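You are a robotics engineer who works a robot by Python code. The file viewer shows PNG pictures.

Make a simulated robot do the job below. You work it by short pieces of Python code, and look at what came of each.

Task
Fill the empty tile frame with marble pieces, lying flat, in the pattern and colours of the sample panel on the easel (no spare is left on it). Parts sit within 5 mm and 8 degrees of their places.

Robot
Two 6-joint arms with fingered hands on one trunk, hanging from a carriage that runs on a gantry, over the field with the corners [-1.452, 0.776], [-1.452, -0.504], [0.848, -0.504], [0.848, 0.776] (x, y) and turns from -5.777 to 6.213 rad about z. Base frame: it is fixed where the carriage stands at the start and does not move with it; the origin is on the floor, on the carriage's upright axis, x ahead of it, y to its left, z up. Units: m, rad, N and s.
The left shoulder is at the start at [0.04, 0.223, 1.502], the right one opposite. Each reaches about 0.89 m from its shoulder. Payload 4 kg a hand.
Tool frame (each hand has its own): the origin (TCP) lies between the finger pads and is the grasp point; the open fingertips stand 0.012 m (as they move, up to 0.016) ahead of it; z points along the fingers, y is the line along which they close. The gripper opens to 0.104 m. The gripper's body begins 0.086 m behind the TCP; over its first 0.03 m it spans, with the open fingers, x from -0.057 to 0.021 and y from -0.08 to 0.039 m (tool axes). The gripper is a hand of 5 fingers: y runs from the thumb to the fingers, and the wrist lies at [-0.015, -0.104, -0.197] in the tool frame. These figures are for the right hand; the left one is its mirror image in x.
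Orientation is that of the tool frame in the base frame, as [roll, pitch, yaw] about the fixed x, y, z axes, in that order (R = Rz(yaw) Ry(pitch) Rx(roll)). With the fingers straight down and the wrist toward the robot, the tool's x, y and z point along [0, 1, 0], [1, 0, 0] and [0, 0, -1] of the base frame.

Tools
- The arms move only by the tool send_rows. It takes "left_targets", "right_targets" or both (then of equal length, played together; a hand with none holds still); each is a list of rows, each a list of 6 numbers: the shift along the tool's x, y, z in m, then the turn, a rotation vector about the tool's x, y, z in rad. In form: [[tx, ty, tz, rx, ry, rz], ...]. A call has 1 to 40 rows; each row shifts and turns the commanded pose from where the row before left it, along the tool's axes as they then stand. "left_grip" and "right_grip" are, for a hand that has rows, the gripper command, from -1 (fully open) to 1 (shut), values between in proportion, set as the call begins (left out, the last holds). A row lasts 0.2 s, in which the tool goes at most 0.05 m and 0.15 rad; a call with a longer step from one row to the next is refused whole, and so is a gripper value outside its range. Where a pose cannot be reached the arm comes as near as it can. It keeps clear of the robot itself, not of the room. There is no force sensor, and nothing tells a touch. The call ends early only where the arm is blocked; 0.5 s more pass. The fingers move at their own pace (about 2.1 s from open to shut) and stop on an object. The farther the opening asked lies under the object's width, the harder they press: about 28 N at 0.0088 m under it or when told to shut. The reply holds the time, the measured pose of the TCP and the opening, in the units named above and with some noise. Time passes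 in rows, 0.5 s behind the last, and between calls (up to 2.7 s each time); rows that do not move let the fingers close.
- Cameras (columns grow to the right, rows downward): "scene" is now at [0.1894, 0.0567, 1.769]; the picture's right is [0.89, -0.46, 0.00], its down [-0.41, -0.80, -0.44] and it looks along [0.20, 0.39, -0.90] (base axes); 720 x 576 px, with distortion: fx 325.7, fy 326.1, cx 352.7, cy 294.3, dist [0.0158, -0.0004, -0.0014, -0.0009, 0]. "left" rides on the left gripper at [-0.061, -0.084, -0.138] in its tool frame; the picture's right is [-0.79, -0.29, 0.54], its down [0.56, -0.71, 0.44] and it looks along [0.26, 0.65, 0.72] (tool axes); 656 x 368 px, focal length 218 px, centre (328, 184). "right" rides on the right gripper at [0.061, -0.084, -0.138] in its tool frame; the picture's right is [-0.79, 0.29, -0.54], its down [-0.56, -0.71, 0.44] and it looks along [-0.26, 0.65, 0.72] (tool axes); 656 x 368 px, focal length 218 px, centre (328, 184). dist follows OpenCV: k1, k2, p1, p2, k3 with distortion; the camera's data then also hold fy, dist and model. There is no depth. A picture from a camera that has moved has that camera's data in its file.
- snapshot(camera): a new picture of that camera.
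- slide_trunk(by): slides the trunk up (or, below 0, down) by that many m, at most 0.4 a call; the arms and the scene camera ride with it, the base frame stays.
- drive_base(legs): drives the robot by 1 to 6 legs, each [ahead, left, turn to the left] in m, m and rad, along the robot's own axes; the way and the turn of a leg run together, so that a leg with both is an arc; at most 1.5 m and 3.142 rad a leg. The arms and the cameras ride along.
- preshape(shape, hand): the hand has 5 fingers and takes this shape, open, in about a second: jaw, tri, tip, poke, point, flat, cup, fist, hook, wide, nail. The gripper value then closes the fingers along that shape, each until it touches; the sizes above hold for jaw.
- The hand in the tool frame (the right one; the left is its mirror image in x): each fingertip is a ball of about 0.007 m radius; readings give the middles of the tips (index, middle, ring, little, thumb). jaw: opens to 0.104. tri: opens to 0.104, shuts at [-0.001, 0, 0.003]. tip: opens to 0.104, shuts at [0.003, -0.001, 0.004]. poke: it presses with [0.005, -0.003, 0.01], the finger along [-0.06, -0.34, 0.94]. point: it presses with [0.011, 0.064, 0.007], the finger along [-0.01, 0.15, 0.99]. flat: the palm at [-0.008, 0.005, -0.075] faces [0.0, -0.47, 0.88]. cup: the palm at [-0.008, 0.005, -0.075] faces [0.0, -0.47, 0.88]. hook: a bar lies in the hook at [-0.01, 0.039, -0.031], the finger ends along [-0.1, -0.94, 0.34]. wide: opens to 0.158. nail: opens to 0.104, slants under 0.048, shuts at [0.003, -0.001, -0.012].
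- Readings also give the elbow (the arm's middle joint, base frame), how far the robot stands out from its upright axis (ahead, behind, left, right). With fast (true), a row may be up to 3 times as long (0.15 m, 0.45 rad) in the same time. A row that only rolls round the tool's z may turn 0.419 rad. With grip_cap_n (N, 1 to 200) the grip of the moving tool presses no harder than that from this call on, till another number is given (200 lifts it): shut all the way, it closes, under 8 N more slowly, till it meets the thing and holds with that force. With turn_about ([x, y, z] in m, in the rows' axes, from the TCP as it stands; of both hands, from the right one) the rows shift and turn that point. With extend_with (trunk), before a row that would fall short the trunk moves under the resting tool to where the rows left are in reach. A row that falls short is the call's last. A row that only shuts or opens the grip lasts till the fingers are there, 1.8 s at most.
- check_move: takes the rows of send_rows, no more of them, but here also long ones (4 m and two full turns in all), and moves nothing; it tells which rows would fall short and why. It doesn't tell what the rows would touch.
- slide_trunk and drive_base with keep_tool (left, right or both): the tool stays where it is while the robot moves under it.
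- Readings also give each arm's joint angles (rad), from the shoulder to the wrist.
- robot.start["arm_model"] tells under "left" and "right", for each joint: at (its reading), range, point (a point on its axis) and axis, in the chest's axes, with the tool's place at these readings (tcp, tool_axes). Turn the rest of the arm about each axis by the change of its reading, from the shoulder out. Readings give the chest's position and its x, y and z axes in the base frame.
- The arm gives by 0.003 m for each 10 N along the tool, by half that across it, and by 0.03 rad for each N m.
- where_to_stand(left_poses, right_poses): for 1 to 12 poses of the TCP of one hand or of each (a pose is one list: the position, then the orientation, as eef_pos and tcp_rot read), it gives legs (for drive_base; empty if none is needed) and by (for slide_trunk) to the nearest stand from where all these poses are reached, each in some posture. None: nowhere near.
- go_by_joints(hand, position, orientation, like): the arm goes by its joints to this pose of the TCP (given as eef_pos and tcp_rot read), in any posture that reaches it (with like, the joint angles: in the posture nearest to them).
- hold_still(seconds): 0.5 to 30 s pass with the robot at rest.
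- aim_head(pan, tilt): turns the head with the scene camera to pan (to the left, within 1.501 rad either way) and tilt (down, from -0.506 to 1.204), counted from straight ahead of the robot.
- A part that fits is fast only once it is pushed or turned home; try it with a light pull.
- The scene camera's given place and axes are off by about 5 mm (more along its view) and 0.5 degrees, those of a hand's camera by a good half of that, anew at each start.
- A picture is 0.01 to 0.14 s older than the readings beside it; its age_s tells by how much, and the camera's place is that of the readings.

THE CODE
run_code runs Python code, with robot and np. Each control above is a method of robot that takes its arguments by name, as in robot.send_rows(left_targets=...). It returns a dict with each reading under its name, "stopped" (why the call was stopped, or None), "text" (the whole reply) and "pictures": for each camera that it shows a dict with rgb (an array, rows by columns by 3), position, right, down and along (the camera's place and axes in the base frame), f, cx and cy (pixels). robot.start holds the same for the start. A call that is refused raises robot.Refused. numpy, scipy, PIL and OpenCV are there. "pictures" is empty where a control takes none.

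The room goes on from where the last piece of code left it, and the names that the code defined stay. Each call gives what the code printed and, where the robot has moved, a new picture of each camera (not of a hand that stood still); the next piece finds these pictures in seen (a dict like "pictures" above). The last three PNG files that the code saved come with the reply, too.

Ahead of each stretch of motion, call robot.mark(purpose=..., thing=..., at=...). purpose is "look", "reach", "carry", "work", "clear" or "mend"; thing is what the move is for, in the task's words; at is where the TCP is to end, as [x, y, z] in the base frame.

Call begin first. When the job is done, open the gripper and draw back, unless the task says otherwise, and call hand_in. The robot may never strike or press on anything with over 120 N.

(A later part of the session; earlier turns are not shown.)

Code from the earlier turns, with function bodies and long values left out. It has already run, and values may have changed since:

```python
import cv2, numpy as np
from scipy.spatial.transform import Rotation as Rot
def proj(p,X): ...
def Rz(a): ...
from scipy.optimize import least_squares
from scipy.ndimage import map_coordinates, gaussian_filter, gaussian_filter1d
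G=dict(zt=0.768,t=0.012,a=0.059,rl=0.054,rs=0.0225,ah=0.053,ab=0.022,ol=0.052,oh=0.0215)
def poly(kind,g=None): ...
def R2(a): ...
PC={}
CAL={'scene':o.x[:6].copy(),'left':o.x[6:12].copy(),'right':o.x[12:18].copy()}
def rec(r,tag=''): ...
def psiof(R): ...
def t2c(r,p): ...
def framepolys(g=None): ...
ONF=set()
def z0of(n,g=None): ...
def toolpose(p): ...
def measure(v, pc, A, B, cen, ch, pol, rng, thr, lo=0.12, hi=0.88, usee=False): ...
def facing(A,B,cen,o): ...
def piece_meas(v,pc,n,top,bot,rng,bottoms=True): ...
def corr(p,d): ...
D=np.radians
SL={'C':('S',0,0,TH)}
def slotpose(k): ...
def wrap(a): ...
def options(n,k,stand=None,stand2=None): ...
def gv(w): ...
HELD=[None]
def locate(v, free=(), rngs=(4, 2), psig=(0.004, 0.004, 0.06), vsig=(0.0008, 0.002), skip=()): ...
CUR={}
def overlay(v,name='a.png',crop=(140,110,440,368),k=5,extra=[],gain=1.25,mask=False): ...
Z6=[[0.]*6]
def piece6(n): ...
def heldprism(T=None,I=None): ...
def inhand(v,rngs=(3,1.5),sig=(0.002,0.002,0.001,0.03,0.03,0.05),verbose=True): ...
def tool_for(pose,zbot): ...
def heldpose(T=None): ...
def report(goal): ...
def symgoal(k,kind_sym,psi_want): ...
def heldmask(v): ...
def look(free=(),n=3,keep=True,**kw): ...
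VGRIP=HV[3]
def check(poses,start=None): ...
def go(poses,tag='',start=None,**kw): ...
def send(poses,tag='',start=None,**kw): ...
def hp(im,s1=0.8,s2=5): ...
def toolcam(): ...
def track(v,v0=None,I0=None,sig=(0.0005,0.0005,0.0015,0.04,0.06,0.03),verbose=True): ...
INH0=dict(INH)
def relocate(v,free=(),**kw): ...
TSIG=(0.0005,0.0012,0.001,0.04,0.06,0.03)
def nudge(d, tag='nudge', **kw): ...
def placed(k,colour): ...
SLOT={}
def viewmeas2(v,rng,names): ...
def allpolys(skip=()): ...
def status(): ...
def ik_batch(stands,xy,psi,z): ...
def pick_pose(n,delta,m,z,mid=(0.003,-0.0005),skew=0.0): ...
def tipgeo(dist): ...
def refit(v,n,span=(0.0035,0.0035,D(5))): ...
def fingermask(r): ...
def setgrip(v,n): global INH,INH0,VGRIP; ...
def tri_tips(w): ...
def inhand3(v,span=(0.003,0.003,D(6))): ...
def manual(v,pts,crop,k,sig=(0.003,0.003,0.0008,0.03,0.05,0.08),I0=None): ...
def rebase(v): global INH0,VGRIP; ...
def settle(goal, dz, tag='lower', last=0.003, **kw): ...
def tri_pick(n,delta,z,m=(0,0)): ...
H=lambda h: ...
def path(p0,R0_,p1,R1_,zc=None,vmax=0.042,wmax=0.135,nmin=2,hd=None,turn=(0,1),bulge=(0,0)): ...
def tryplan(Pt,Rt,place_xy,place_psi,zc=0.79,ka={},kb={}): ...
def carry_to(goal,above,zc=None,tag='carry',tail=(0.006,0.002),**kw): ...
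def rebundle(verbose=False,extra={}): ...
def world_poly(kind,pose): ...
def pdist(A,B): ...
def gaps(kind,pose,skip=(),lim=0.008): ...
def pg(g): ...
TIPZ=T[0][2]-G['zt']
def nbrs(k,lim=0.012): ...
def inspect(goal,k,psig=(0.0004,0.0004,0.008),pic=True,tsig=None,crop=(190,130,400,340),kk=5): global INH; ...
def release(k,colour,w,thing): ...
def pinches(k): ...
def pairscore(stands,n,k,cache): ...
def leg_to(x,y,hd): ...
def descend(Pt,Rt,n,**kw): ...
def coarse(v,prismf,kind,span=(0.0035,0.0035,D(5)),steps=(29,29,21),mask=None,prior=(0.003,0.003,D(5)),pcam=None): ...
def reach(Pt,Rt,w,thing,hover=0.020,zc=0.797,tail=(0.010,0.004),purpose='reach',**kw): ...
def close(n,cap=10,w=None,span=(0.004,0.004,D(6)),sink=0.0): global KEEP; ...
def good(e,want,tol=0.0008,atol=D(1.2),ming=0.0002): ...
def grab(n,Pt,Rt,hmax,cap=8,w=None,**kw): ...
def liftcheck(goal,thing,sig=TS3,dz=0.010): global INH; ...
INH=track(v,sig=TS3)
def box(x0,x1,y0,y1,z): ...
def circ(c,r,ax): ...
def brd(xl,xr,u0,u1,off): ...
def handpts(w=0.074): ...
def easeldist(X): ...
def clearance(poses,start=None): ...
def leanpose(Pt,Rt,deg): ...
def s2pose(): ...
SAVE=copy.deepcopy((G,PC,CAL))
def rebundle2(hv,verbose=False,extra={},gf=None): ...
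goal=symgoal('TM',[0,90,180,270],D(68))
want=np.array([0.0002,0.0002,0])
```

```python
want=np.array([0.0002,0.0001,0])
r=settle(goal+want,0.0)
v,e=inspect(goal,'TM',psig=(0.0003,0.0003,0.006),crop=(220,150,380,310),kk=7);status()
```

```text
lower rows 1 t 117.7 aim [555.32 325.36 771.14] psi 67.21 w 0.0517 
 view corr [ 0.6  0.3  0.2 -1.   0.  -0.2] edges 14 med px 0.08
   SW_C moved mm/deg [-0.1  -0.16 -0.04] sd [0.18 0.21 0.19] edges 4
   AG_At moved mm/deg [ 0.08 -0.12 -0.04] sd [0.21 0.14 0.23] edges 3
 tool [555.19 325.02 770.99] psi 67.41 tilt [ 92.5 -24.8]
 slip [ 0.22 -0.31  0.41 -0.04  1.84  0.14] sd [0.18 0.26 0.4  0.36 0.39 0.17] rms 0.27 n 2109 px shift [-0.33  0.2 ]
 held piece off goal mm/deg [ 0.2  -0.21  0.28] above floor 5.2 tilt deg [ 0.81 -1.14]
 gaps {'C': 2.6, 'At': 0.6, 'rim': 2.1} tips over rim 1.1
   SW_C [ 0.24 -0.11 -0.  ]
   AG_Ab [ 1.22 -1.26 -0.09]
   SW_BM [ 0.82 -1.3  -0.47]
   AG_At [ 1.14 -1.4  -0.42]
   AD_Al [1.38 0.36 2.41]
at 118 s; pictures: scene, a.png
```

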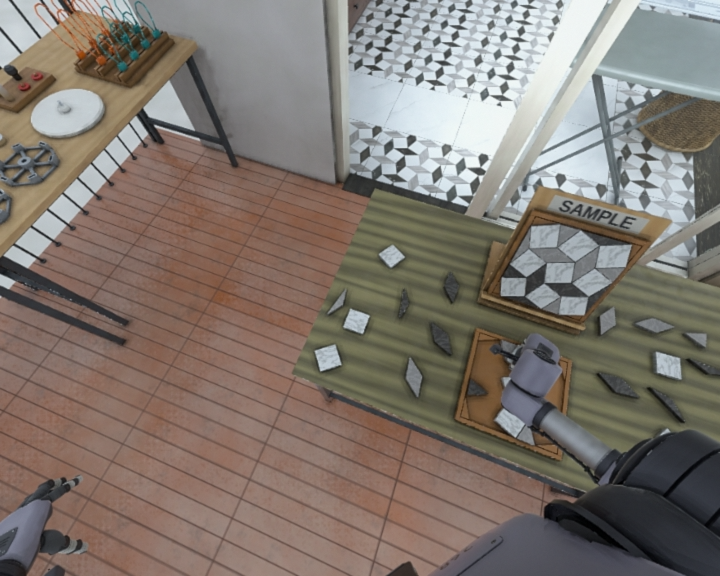

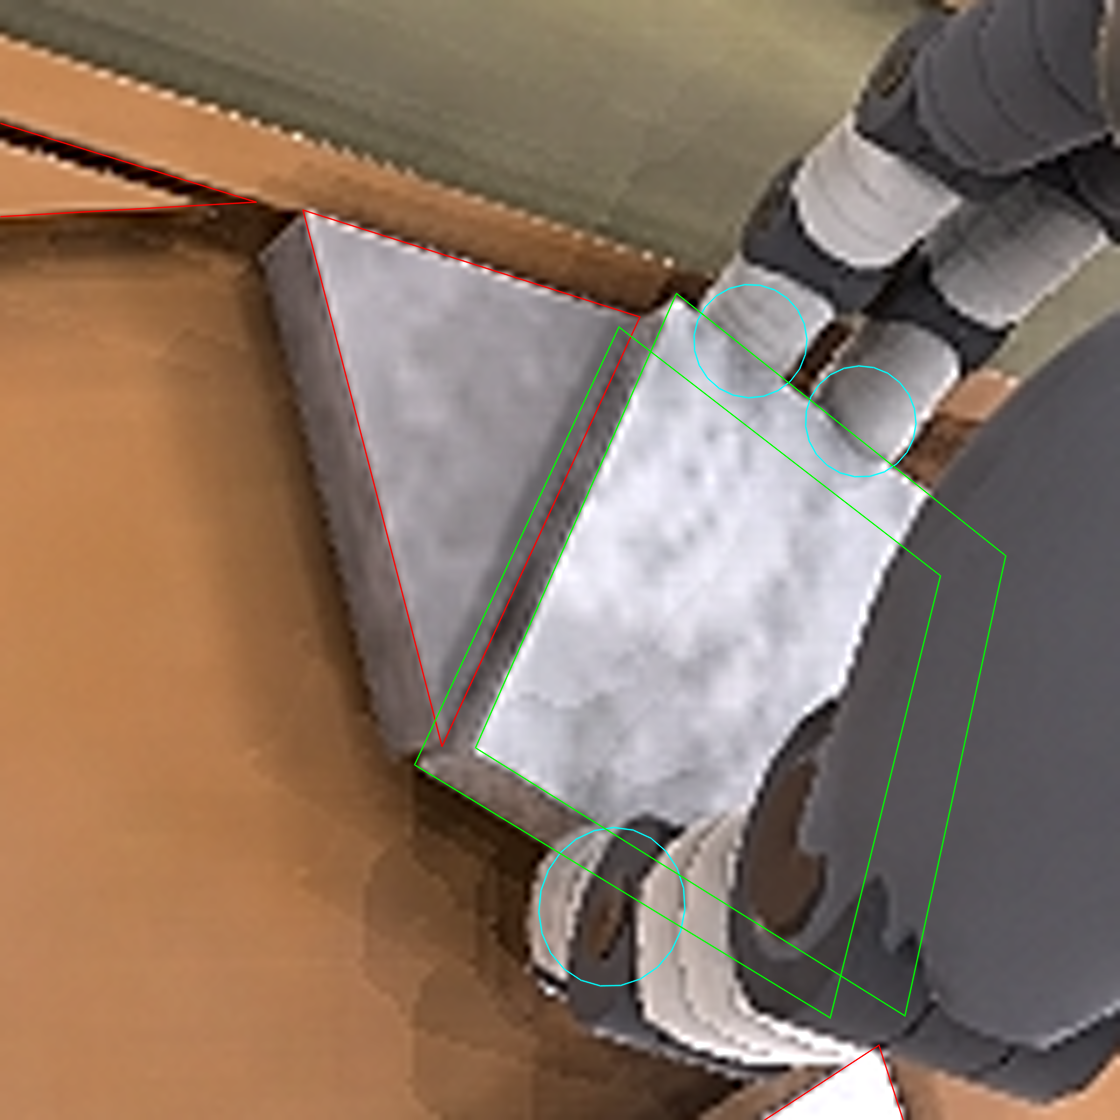

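```python
v=release('TM','W',0.067,'white square, top middle');overlay(v,crop=(190,130,400,340),k=5,gain=1.4)
print(options('S3','ML'));print(options('S1','ML'));print(options('S4','ML'))
```

```text
open 119.2 0.0706 [[0.0095, 0.0443, 0.0035], [-0.0099, 0.0404, 0.004], [0.0006, -0.0421, 0.0034]]
 view corr [-0.6 -0.8  1.  -0.  -0.1  2.1] edges 15 med px 0.11
 tool [555.05 323.9  769.99] psi 67.50 tilt [ 91.3 -28. ]
  coarse SW_TM [-0.71 -1.07  0.8 ] score 9.6 5
 view corr [-0.2 -0.7  0.6  0.6 -1.4  2.7] edges 16 med px 0.07
   SW_TM moved mm/deg [ 0.52 -0.35 -0.24] sd [0.13 0.17 0.34] edges 3
   SW_C [ 0.24 -0.11 -0.  ]
   AG_Ab [ 1.22 -1.26 -0.09]
   SW_BM [ 0.82 -1.3  -0.47]
   AG_At [ 1.14 -1.4  -0.42]
   AD_Al [1.38 0.36 2.41]
   SW_TM [ 0.01 -1.63  0.84]
 gaps {'C': 1.4, 'At': 0.6, 'rim': 3.7}
[(23.0, 90.0, 270.0, 180.0, 157.0, 0.16, 0.22, -1.07, -0.28), (113.0, 90.0, 0.0, 270.0, 157.0, 0.16, 0.22, -1.65, -0.28)]
[(9.0, 90.0, 270.0, 149.0, 157.0, 0.42, 0.22, -0.67, -0.28)]
[]
at 119 s; pictures: scene, right, a.png
```

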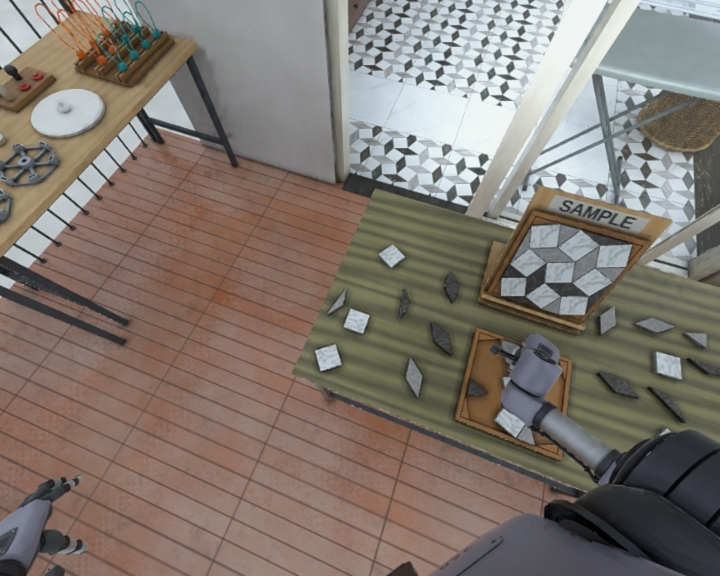

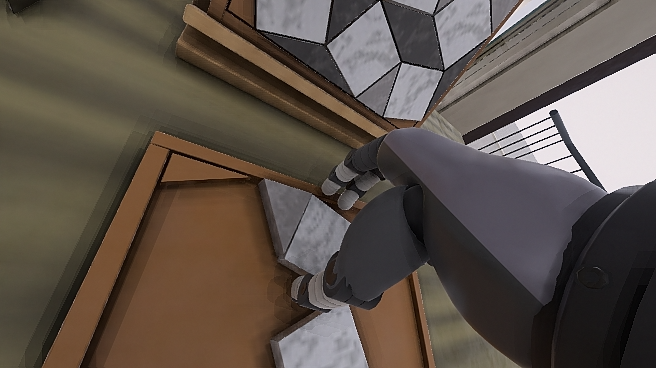

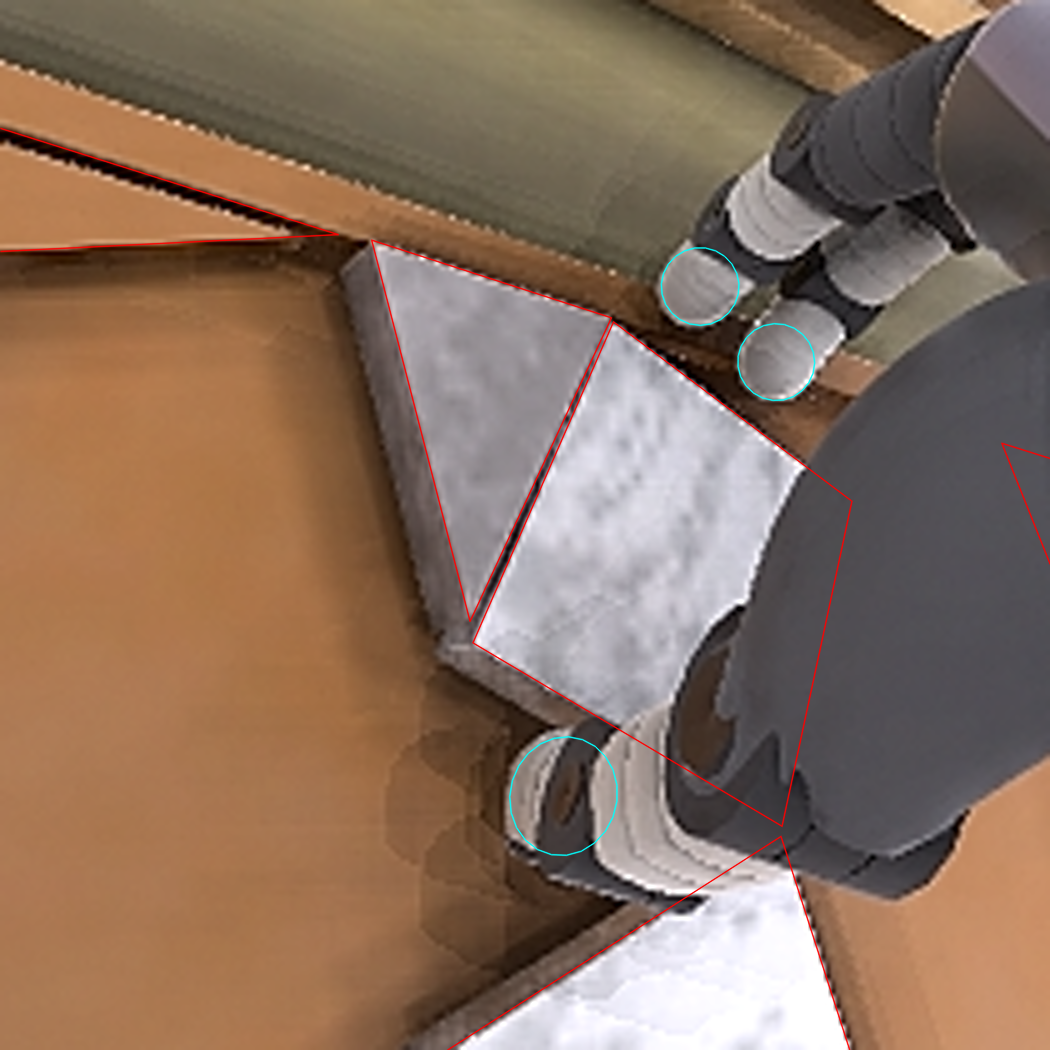

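```python
n='S3';Pt,Rt=tri_pick(n,0,H(0.0035));print(Pt,np.degrees(psiof(Rt)))
Q=tryplan(Pt,Rt,slotpose('ML'),D(157.5))
r=reach(Pt,Rt,0.074,'white square for the middle left')
v=look([n]);overlay(v,k=2,crop=(0,0,656,368))
```

```text
[0.1128 0.2696 0.7596] -179.5540698445867
 rows 20 13 margin 0.16 0.16 err 0.0000 q5 [-1.16 -0.26] step 0.20 pick q [ 0.08 -0.03  0.    1.47  0.43 -1.08 -0.83]
 sim margin 0.16 q5 [-1.18 -0.85] max step 0.20
reach rows 20 t 123.9 aim [112.84 269.58 779.63] psi -179.55 w 0.074 
 view corr [ 0.3  0.5 -0.3  0.4  0.3  0.1] edges 11 med px 0.07
   S3 moved mm/deg [-0.16  0.29 -0.1 ] sd [0.25 0.28 0.28] edges 3
 tool [112.52 269.37 779.03] psi -179.54 tilt [ 0.9 -4.3]
at 124 s; pictures: scene, right, a.png
```

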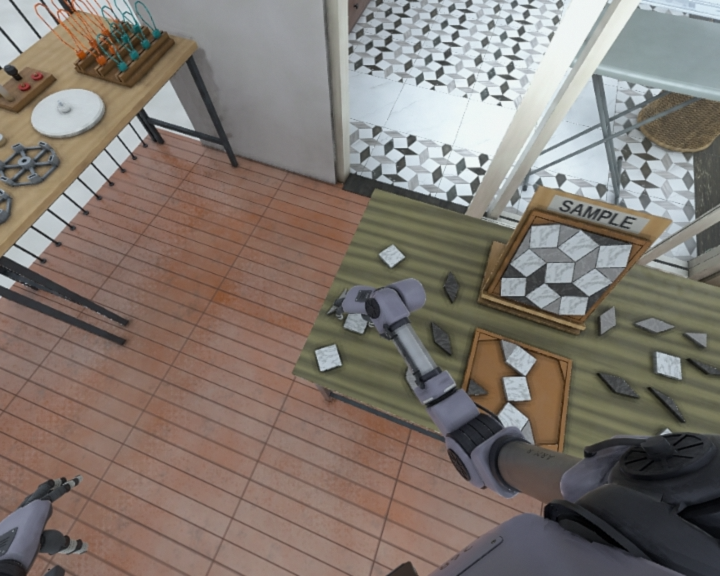

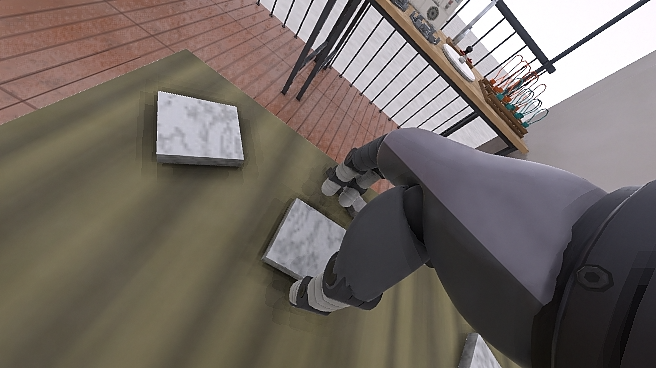

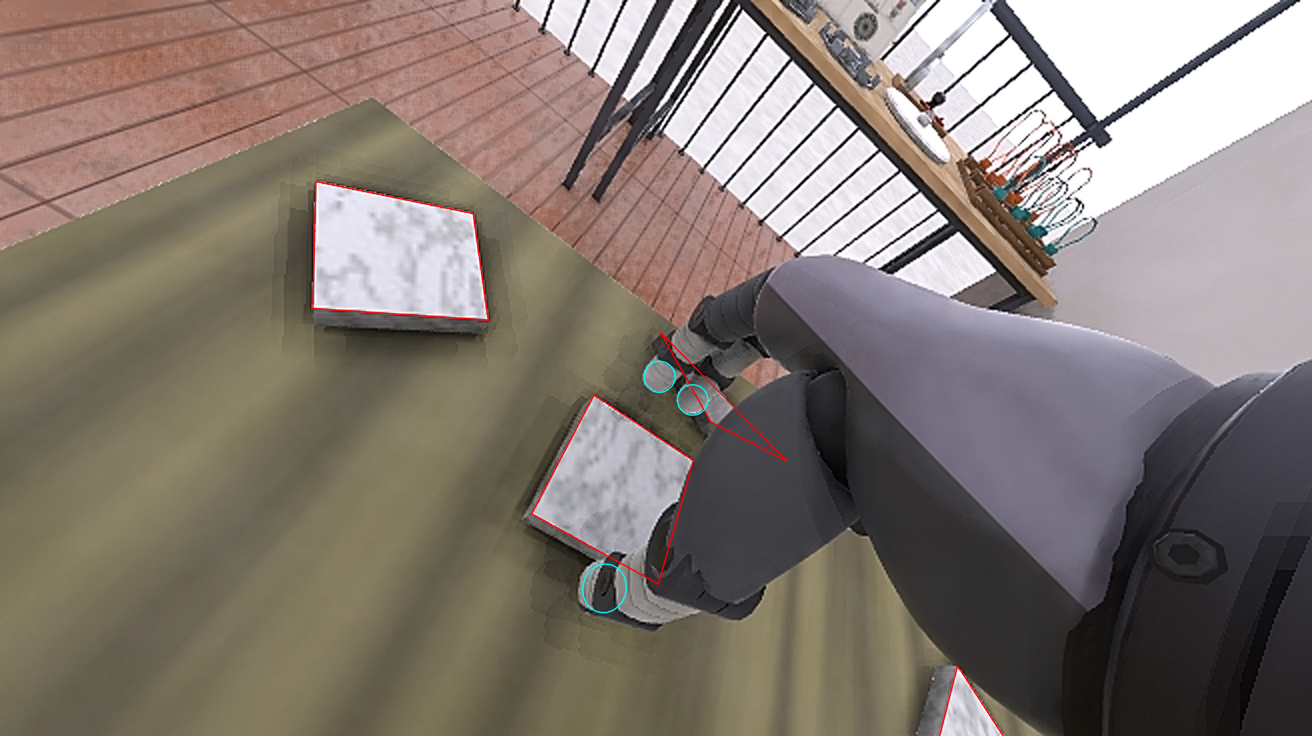

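```python
def slipok(lim=0.0012): 
    return np.linalg.norm(INH['p']-INH0['p'])<lim and np.linalg.norm(Rot.from_matrix(INH['R']@INH0['R'].T).as_rotvec())<D(2.5)
Pt,Rt=tri_pick(n,0,H(0.0035))
v=grab(n,Pt,Rt,0.0045,cap=10)
if HELD[0]:
    goal=symgoal('ML',[0,90,180,270],D(157.5))
    v=liftcheck(goal,'white square for the middle left',sig=TSIG)
    if slipok():
        r=carry_to(goal+[0,0.001,0],0.0165)
        v,e=inspect(goal,'ML',psig=(0.0005,0.0005,0.015));status()
```

```text
down rows 3 t 124.9 aim [112.68 269.87 759.63] psi -179.66 w 0.074 
 view corr [ 1.  -0.3 -0.4  2.   0.8 -1. ] edges 10 med px 0.10
   S3 moved mm/deg [-0.12 -0.05  0.02] sd [0.21 0.21 0.19] edges 3
 tool [112.01 270.28 760.9 ] psi -179.51 tilt [-0.1 -2.6]
 off aim [-0.67  0.41  1.27] tips over table 4.8
close 127.7 0.0518 [[0.0085, 0.032, 0.0045], [-0.0094, 0.0315, 0.0037], [-0.0006, -0.0368, 0.0037]]
 view corr [ 0.2 -0.9 -1.3  0.8  0.3  0.1] edges 6 med px 0.16
 tool [111.52 269.83 760.16] psi -179.55 tilt [ 0.2 -3. ]
  coarse S3 [ 0.57 -0.29  0.6 ] score 10.8 5
 view corr [ 0.2 -0.9 -1.2  0.7  0.3 -0.1] edges 9 med px 0.10
   S3 moved mm/deg [ 0.2  -0.   -0.36] sd [0.36 0.28 0.27] edges 3
 in hand [ 0.01 -2.28  3.63] yaw 89.85
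 pushed by [ 0.77 -0.29  0.24]
lift rows 2 t 128.5 aim [111.46 269.83 770.09] psi -179.54 w 0.0515 
[[0.0085, 0.032, 0.0045], [-0.0094, 0.0315, 0.0037], [-0.0006, -0.0368, 0.0037]]
 view corr [-0.1  0.3  0.7 -0.  -0.5  0.9] edges 7 med px 0.06
 tool [112.37 270.26 772.13] psi -179.53 tilt [-0.6 -4.2]
 slip [ 0.07 -0.09 -0.31  0.34  0.46  0.05] sd [0.05 0.07 0.13 0.11 0.12 0.05] rms 0.10 n 3086 px shift [ 0.12 -0.09]
 sim margin 0.15 q5 [-1.17 -0.24] max step 0.17
carry rows 13 t 131.5 aim [482.02 244.48 784.  ] psi 157.39 w 0.0512 
 view corr [ 1.2  0.2 -0.1  0.3  0.8  2. ] edges 46 med px 0.11
   SW_C moved mm/deg [ 0.25  0.01 -0.13] sd [0.1  0.11 0.2 ] edges 3
   AD_Al moved mm/deg [-0.13 -0.43 -0.56] sd [0.2  0.18 0.47] edges 3
 tool [481.25 243.44 782.06] psi 157.28 tilt [-2.8 10.5]
 slip [-0.27  0.06  0.36 -0.45  0.22  0.05] sd [0.12 0.17 0.29 0.27 0.3  0.12] rms 0.25 n 3086 px shift [0.11 0.22]
 held piece off goal mm/deg [-0.77  0.35 -0.12] above floor 13.9 tilt deg [ 0.62 -0.73]
 gaps {'C': 3.9, 'Al': 0.5, 'rim': 1.0} tips over rim 12.2
   SW_C [ 0.5  -0.1  -0.13]
   AG_Ab [ 1.22 -1.26 -0.09]
   SW_BM [ 0.82 -1.3  -0.47]
   AG_At [ 1.14 -1.4  -0.42]
   AD_Al [ 1.26 -0.07  1.85]
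   SW_TM [ 0.01 -1.63  0.84]
at 132 s; pictures: scene, right, a.png
```

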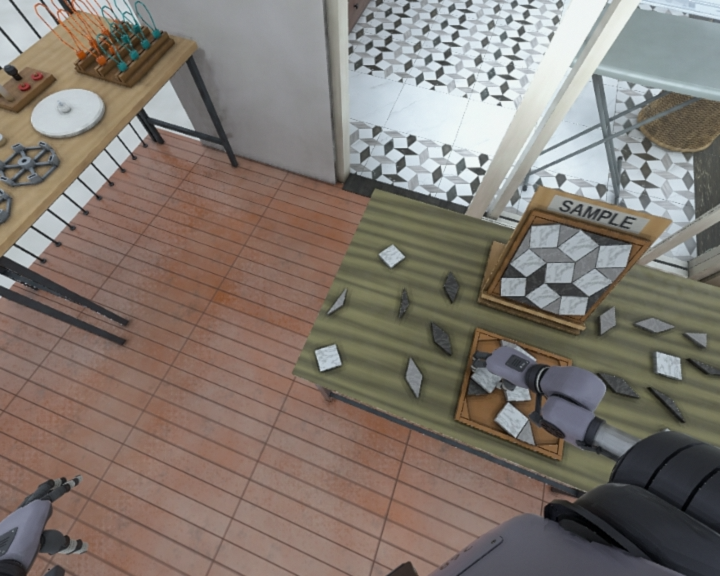

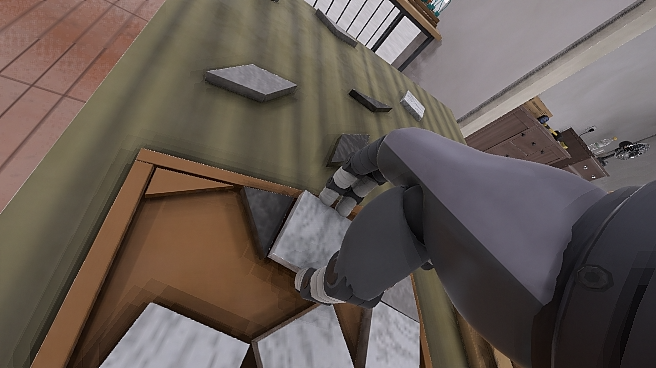

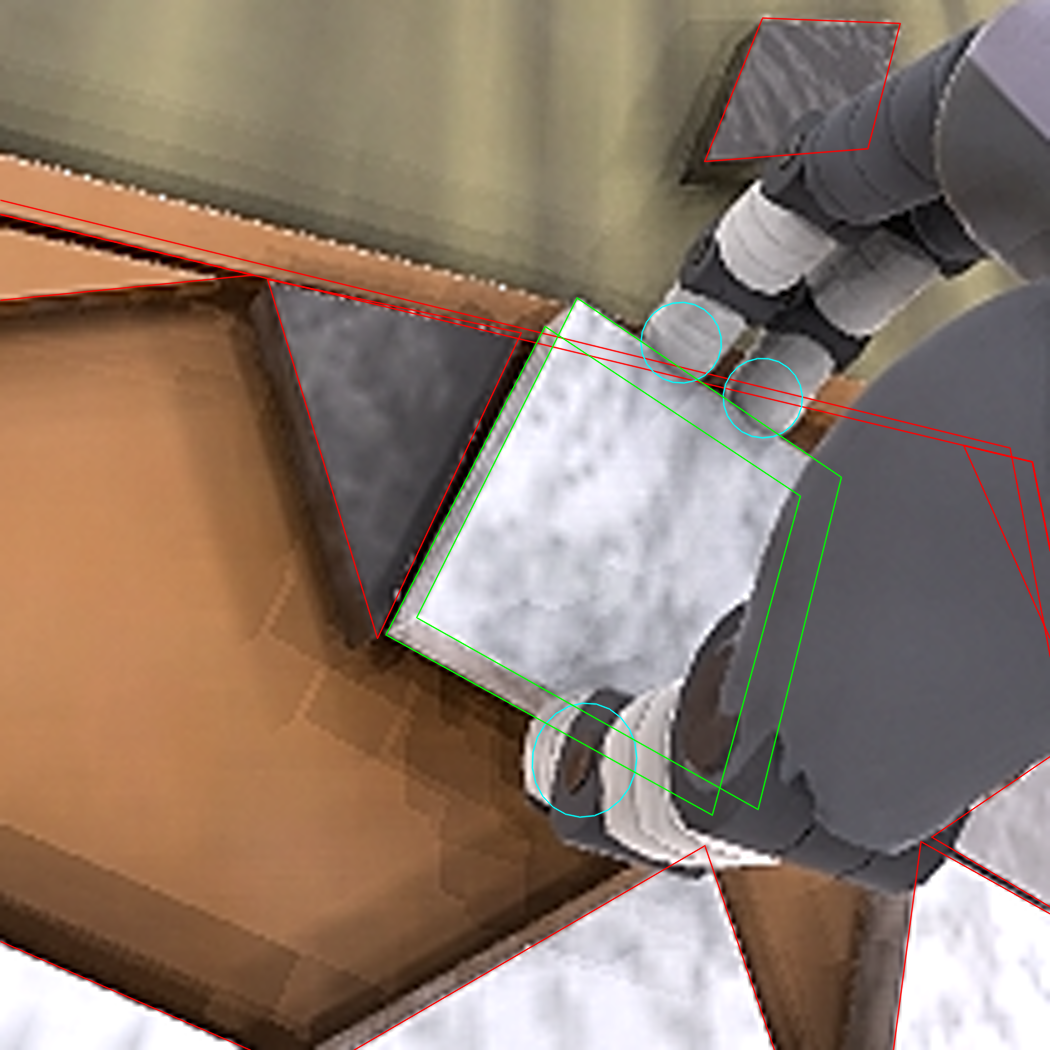

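```python
def heldT(pose,z):
    # tool pose that puts the held piece at pose (x,y,yaw) with the TCP at height z, keeping the present lean
    hp_,zb,_=heldpose();e=np.array(pose)-hp_;e[2]=wrap(e[2]);P,R=CUR['T'];c=P+R@INH['p'];Q=Rz(e[2]);Pt=c+Q@(P-c)+[e[0],e[1],0];Pt[2]=z;return Pt,Q@R
def enter(goal,wide,want,z,first=0.001,tag='lower',**kw):
    z0=CUR['T'][0][2];mm=lambda a:goal+np.array(list(a)+[0]*(3-len(a)))*[1e-3,1e-3,D(1)]
    return go([heldT(mm(wide),z0-first),heldT(mm(wide),z+0.002),heldT(mm(want),z)],tag,**kw)
r=enter(goal,(-0.2,1.3),(-0.3,-0.6),G['Fz']+TIPZ+0.0003,first=0.0005)
v,e=inspect(goal,'ML',psig=(0.0005,0.0005,0.015));status()
```

```text
lower rows 3 t 132.4 aim [481.72 242.48 770.17] psi 157.40 w 0.0512 
 view corr [ 0.3 -0.7  0.5  0.3  2.4  0.6] edges 42 med px 0.11
   SW_C moved mm/deg [ 0.08  0.01 -0.19] sd [0.1  0.12 0.21] edges 3
   AD_Al moved mm/deg [-0.03 -0.08 -0.37] sd [0.2  0.18 0.44] edges 3
 tool [481.64 242.33 768.8 ] psi 157.29 tilt [-3.  10.8]
 slip [-0.3   0.1   0.24 -0.14  0.27  0.  ] sd [0.11 0.16 0.28 0.26 0.3  0.12] rms 0.25 n 3086 px shift [0.23 0.16]
 held piece off goal mm/deg [-0.41 -0.72 -0.06] above floor 0.7 tilt deg [ 0.36 -0.58]
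 gaps {'C': 3.8, 'Al': -0.0, 'rim': 1.4} tips over rim -1.1
   SW_C [ 0.58 -0.09 -0.32]
   AG_Ab [ 1.22 -1.26 -0.09]
   SW_BM [ 0.82 -1.3  -0.47]
   AG_At [ 1.14 -1.4  -0.42]
   AD_Al [ 1.23 -0.15  1.48]
   SW_TM [ 0.01 -1.63  0.84]
at 132 s; pictures: scene, right, a.png
```

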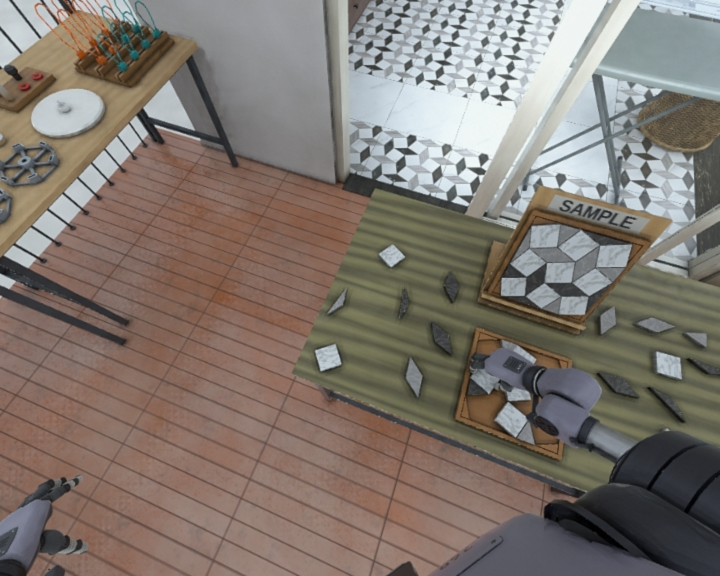

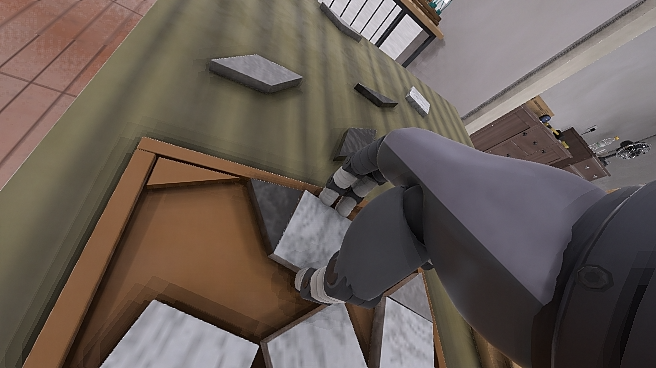

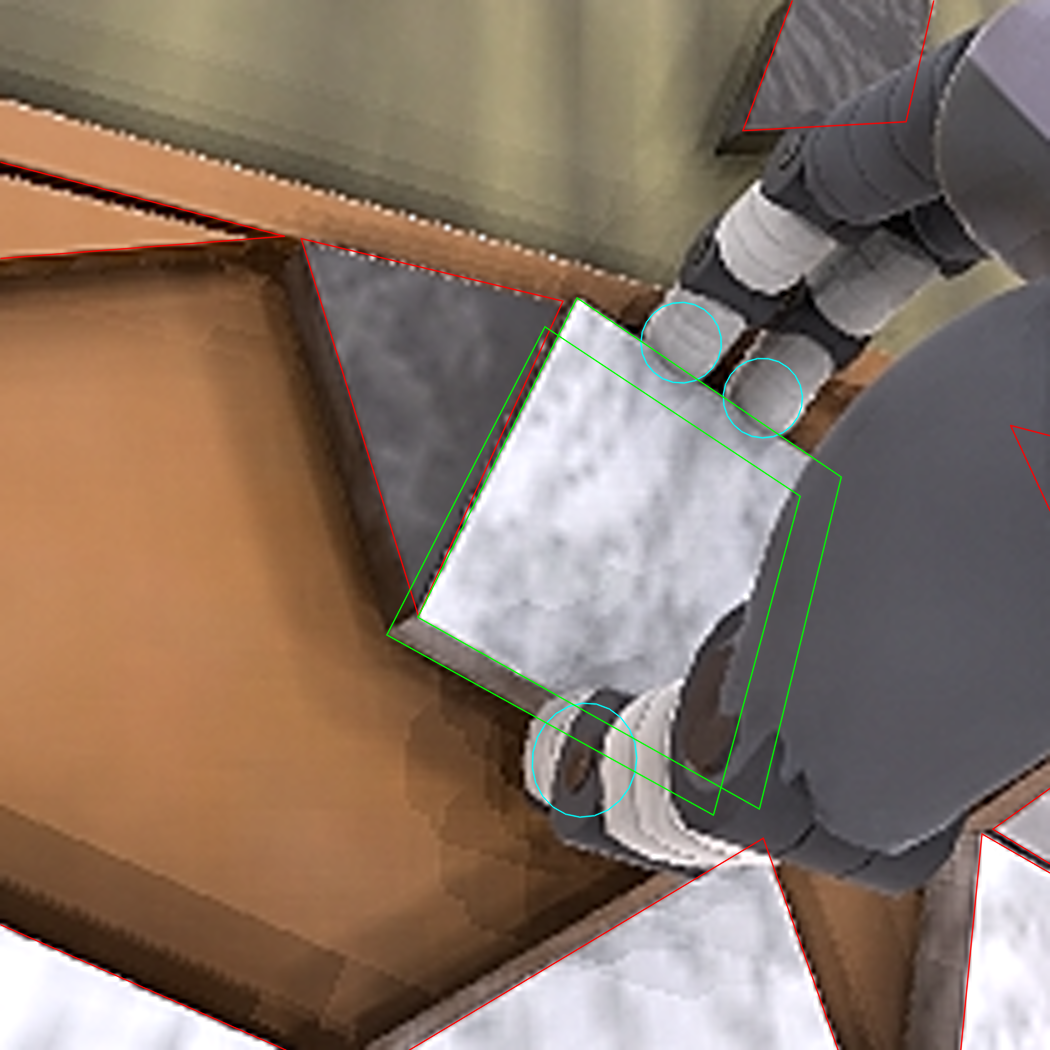

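```python
v=release('ML','W',0.063,'white square, middle left');overlay(v,crop=(190,130,400,340),k=5,gain=1.4)
print(options('OD1','Ob'));print(options('OG1','Ol'));print(options('S1','TL'))
```

```text
open 133.9 0.062 [[0.0088, 0.035, 0.0037], [-0.0102, 0.0366, 0.0043], [0.0001, -0.0409, 0.0024]]
 view corr [-0.   0.5  1.3 -0.6 -0.6  0.9] edges 43 med px 0.11
 tool [484.16 241.93 769.22] psi 157.28 tilt [-0.5  9.4]
  coarse SW_ML [ 1.79  2.5  -0.4 ] score 10.3 5
 view corr [ 0.   0.6  1.3 -0.5 -0.8  0.9] edges 45 med px 0.10
   SW_ML moved mm/deg [ 0.13 -0.06 -0.02] sd [0.4  0.92 0.37] edges 2
   SW_C [ 0.58 -0.09 -0.32]
   AG_Ab [ 1.22 -1.26 -0.09]
   SW_BM [ 0.82 -1.3  -0.47]
   AG_At [ 1.14 -1.4  -0.42]
   AD_Al [ 1.23 -0.15  1.48]
   SW_TM [ 0.01 -1.63  0.84]
   SW_ML [ 1.51  1.72 -0.48]
 gaps {'C': 2.0, 'Al': 2.7, 'rim': 3.2}
[(81.0, 22.5, 0.0, 32.0, 112.0, 0.11, 0.05, -1.53, -0.34), (81.0, 180.0, 0.0, 189.0, 270.0, 0.54, 0.43, -1.13, -1.53)]
[(13.0, 180.0, 0.0, 167.0, 180.0, 0.09, 0.41, -0.88, -0.51)]
[(36.0, 0.0, 0.0, 149.0, 112.0, 0.42, 0.39, -0.67, -0.52), (144.0, 180.0, 180.0, 149.0, 292.0, 0.42, 0.06, -0.67, -1.95)]
at 134 s; pictures: scene, right, a.png
```

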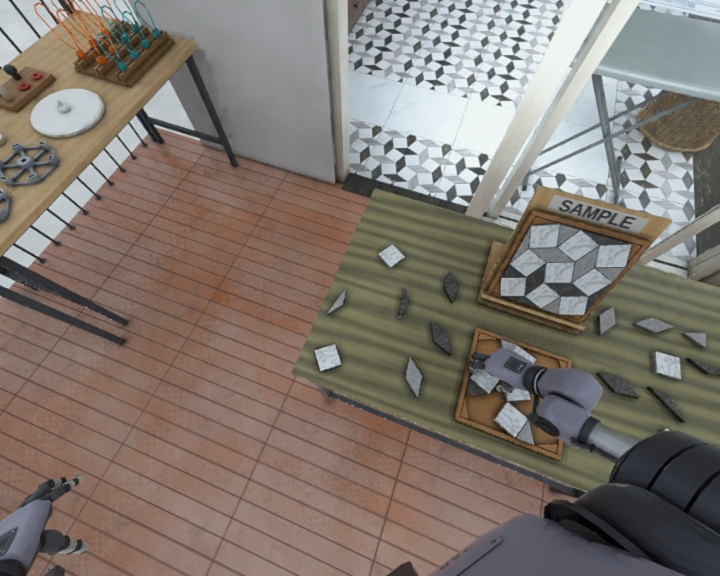

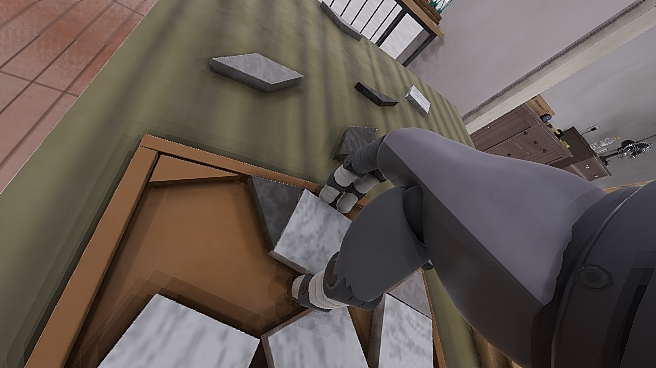

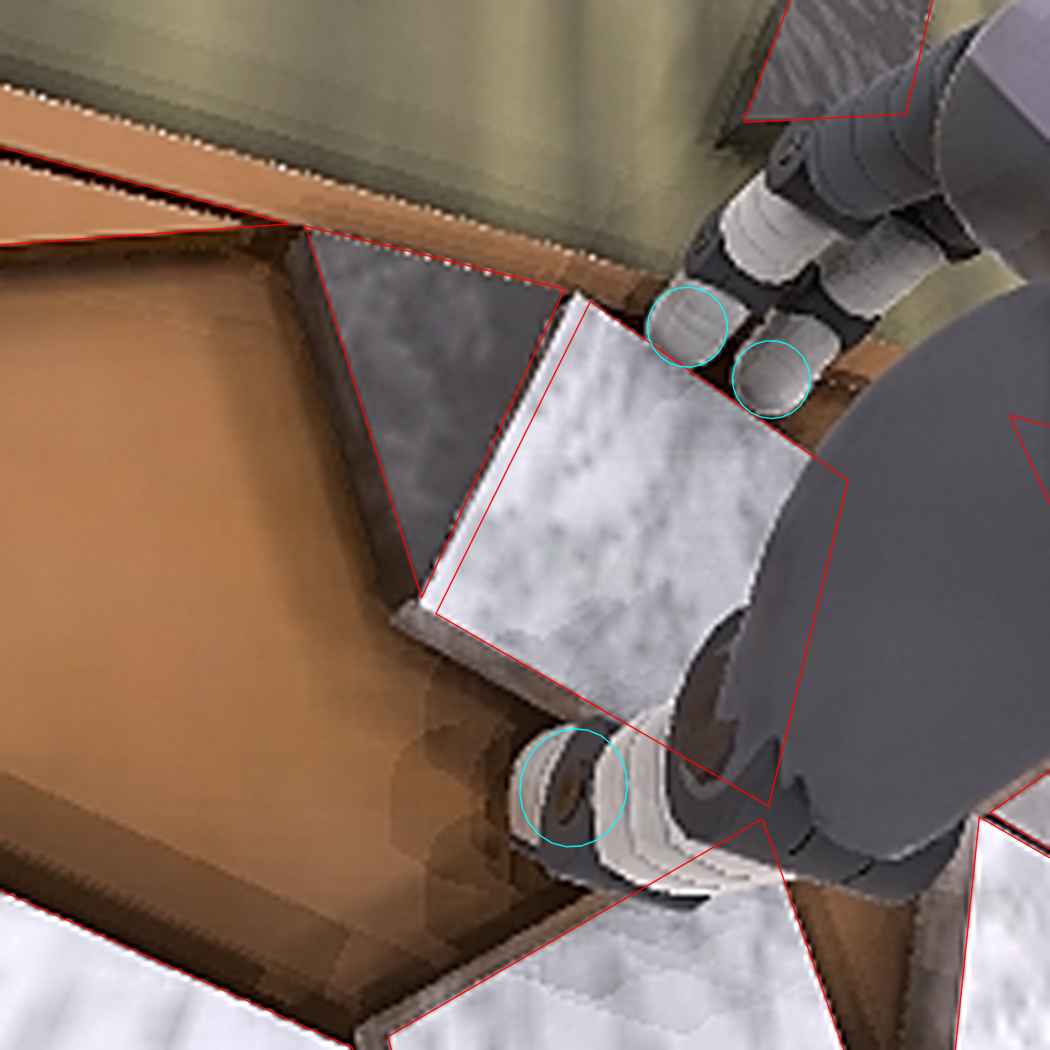

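```python
piece_meas_old=piece_meas
def nearnb(n,A,B,lim=0.007):
    m=((A+B)/2)[:2]
    for k in SLOT:
        if k==n: continue
        V=world_poly(k[0],PC[k]);W=np.roll(V,-1,0);t=np.clip(((m-V)*(W-V)).sum(1)/((W-V)**2).sum(1),0,1)
        if np.linalg.norm(V+t[:,None]*(W-V)-m,axis=1).min()<lim: return True
    return False
def piece_meas(v,pc,n,top,bot,rng,bottoms=True):
    if n not in ONF: return piece_meas_old(v,pc,n,top,bot,rng,bottoms)
    out=[];o=np.array(pc['position']);cen=top.mean(0);N=len(top);dark=n[1]=='D'
    for i in range(N):
        j=(i+1)%N;f=facing(top[i],top[j],cen,o);nb=nearnb(n,top[i],top[j]);m=None
        if not dark: m=measure(v,pc,top[i],top[j],cen,'lum',-1,rng,8,usee=False)
        elif (f>0.15 or nb) and v['cam']!='scene': m=measure(v,pc,top[i],top[j],cen,'lum',-1,rng,4,usee=False)
        elif f<0.02: m=measure(v,pc,top[i],top[j],cen,'yel',1,rng,2,usee=False)
        if m:
            if dark: m['sig']*=2
            if nb: m['sig']*=1.4
            out.append((n,'t',i,m))
    return out
def textrack(v,n,span=(0.004,0.004,D(6)),v0=None,I0=None):
    v0=v0 or VGRIP;I0=I0 or INH0;pt=toolcam();L=poly(n[0]);pc=corr(v['p'],CAL['right'])
    g=np.mgrid[-0.06:0.06:0.001,-0.06:0.06:0.001].reshape(2,-1).T;ok=np.ones(len(g),bool)
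    for i in range(len(L)):
        t=L[(i+1)%len(L)]-L[i];nn=np.array([t[1],-t[0]])/np.linalg.norm(t);ok&=(g-L[i])@nn<-0.0022
    X=np.c_[g[ok],np.zeros(ok.sum())];uv0=proj(pt,X@I0['R'].T+I0['p']);c=PC[n].copy();z=z0of(n)+G['t']
    W=lambda e,X:proj(pc,np.c_[X[:,:2]@R2(c[2]+e[2]).T+c[:2]+e[:2],np.full(len(X),z)])
    ii=np.round(uv0).astype(int);jj=np.round(W(np.zeros(3),X)).astype(int);fm=cv2.dilate(v['fmask'].astype(np.uint8),np.ones((5,5),np.uint8))>0
    k=~v0['fmask'][ii[:,1],ii[:,0]]&~fm[jj[:,1],jj[:,0]];X=X[k];uv0=uv0[k]
    d2=((X[:,None,:2]-X[None,::4,:2])**2).sum(2);B=np.exp(-d2/(2*0.004**2));B/=B.sum(1,keepdims=True)
    def norm(a):
        a=np.log(np.maximum(a,3));a=a-B@a[::4];a=a/(np.median(np.abs(a))*1.5+1e-6);return np.clip(a,-2.5,2.5)
    A0=gaussian_filter(v0['lum'],0.8);A1=gaussian_filter(v['lum'],0.8);a0=norm(map_coordinates(A0,uv0[:,::-1].T,order=1))
    fun=lambda e:norm(map_coordinates(A1,W(e,X)[:,::-1].T,order=1))-a0
    gr=np.stack(np.meshgrid(*[np.linspace(-a,a,m) for a,m in zip(span,(11,11,5))],indexing='ij'),-1).reshape(-1,3)
    cs=np.array([np.mean(fun(e)**2) for e in gr]);e0=gr[cs.argmin()]
    o=least_squares(lambda x:fun(e0+x*[1e-3,1e-3,D(1)]),np.zeros(3),loss='soft_l1',f_scale=0.5,diff_step=None,jac=lambda x:np.array([(fun(e0+(x+d*0.05)*[1e-3,1e-3,D(1)])-fun(e0+(x-d*0.05)*[1e-3,1e-3,D(1)]))/0.1 for d in np.eye(3)]).T)
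    e=e0+o.x*[1e-3,1e-3,D(1)];rms=np.sqrt(np.mean(fun(e)**2));print('  veining',n,np.round(e*[1e3,1e3,57.3],2),'rms %.2f'%rms,'n',len(X));return c+e,rms
def offs(n):
    e=PC[n]-slotpose(SLOT[n]);per={'S':np.pi/2,'R':np.pi}.get(n[0],2*np.pi);e[2]=(e[2]+per/2)%per-per/2;return np.round(e*[1e3,1e3,57.3],2)
def release(k,colour,w,thing):
    robot.mark(purpose='clear',thing=thing,at=[*map(float,CUR['T'][0][:2]),0.80])
    r=rec(robot.send_rows(right_targets=Z6,right_grip=gv(w)),'open');print('open',r['clock'],r['right_grip_width'],np.array(r['right_fingertips'])[[0,1,4]].tolist())
    n=placed(k,colour);v=look(skip=[n]);afterdrop(v,n);return v
def afterdrop(v,n):
    c,rms=textrack(v,n)
    if rms<0.75: PC[n]=c;print('  by veining',offs(n));relocate(v,[n]+[m for m in nbrs(SLOT[n],0.004) if m!=n],rngs=(1.2,),psig=(0.0004,0.0004,0.008))
    else: refit(v,n,(0.0025,0.0025,D(4)))
    CUR['T']=toolpose(v['p']);status();print(' gaps',pg(gaps(n[0],PC[n],skip=[n])))
v=CUR['v'];afterdrop(v,'SW_ML');overlay(v,crop=(190,130,400,340),k=5,gain=1.4)
```

```text
veining SW_ML [-1.28 -2.54  0.71] rms 0.38 n 1765
  by veining [ 0.23 -0.81  0.22]
 view corr [-0.   0.5  1.3 -0.5 -0.7  0.7] edges 45 med px 0.11
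   SW_ML moved mm/deg [ 0.15  0.1  -0.32] sd [0.11 0.13 0.25] edges 3
   SW_C moved mm/deg [-0.03  0.02  0.02] sd [0.11 0.11 0.22] edges 3
   AD_Al moved mm/deg [-0.01  0.06 -0.01] sd [0.19 0.18 0.36] edges 2
   SW_C [ 0.55 -0.07 -0.29]
   AG_Ab [ 1.22 -1.26 -0.09]
   SW_BM [ 0.82 -1.3  -0.47]
   AG_At [ 1.14 -1.4  -0.42]
   AD_Al [ 1.22 -0.09  1.47]
   SW_TM [ 0.01 -1.63  0.84]
   SW_ML [ 0.39 -0.71 -0.1 ]
 gaps {'C': 3.0, 'Al': 0.2, 'rim': 2.2}
at 134 s; pictures: a.png
```

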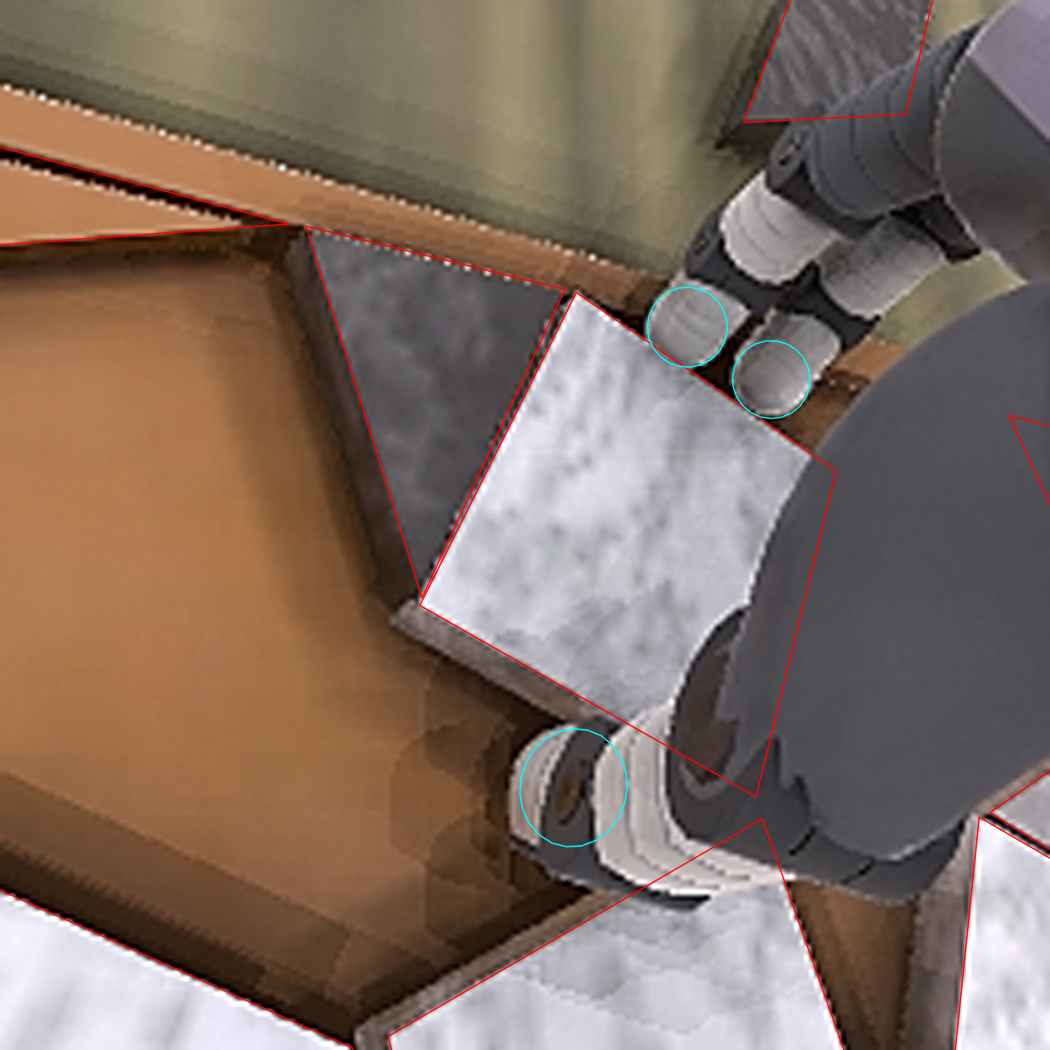

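```python
n='OD1';MO=(0.00345,0.0008)
Pt,Rt=tri_pick(n,180,H(0.002),MO);print(Pt,np.degrees(psiof(Rt)))
Q=tryplan(Pt,Rt,slotpose('Ob'),D(270))
r=reach(Pt,Rt,0.036,'dark obtuse triangle')
v=look([n]);overlay(v,crop=(190,130,400,340),k=5,gain=1.8)
```

```text
[0.2258 0.3722 0.7581] -170.79307800303204
 rows 12 15 margin 0.14 0.39 err 0.0000 q5 [-1.53 -0.24] step 0.23 pick q [ 0.09  0.36  0.    1.38  0.92 -1.13 -1.08]
 sim margin 0.14 q5 [-1.19 -0.24] max step 0.21
reach rows 13 t 136.9 aim [225.78 372.19 778.13] psi -170.79 w 0.0363 
 view corr [ 0.6 -0.   0.2  0.1  0.6 -0.3] edges 17 med px 0.05
   OD1 moved mm/deg [ 0.01 -0.36 -0.17] sd [0.36 0.76 0.51] edges 2
 tool [222.96 371.04 779.59] psi -170.42 tilt [-5.1 -2.8]
at 137 s; pictures: scene, right, a.png
```

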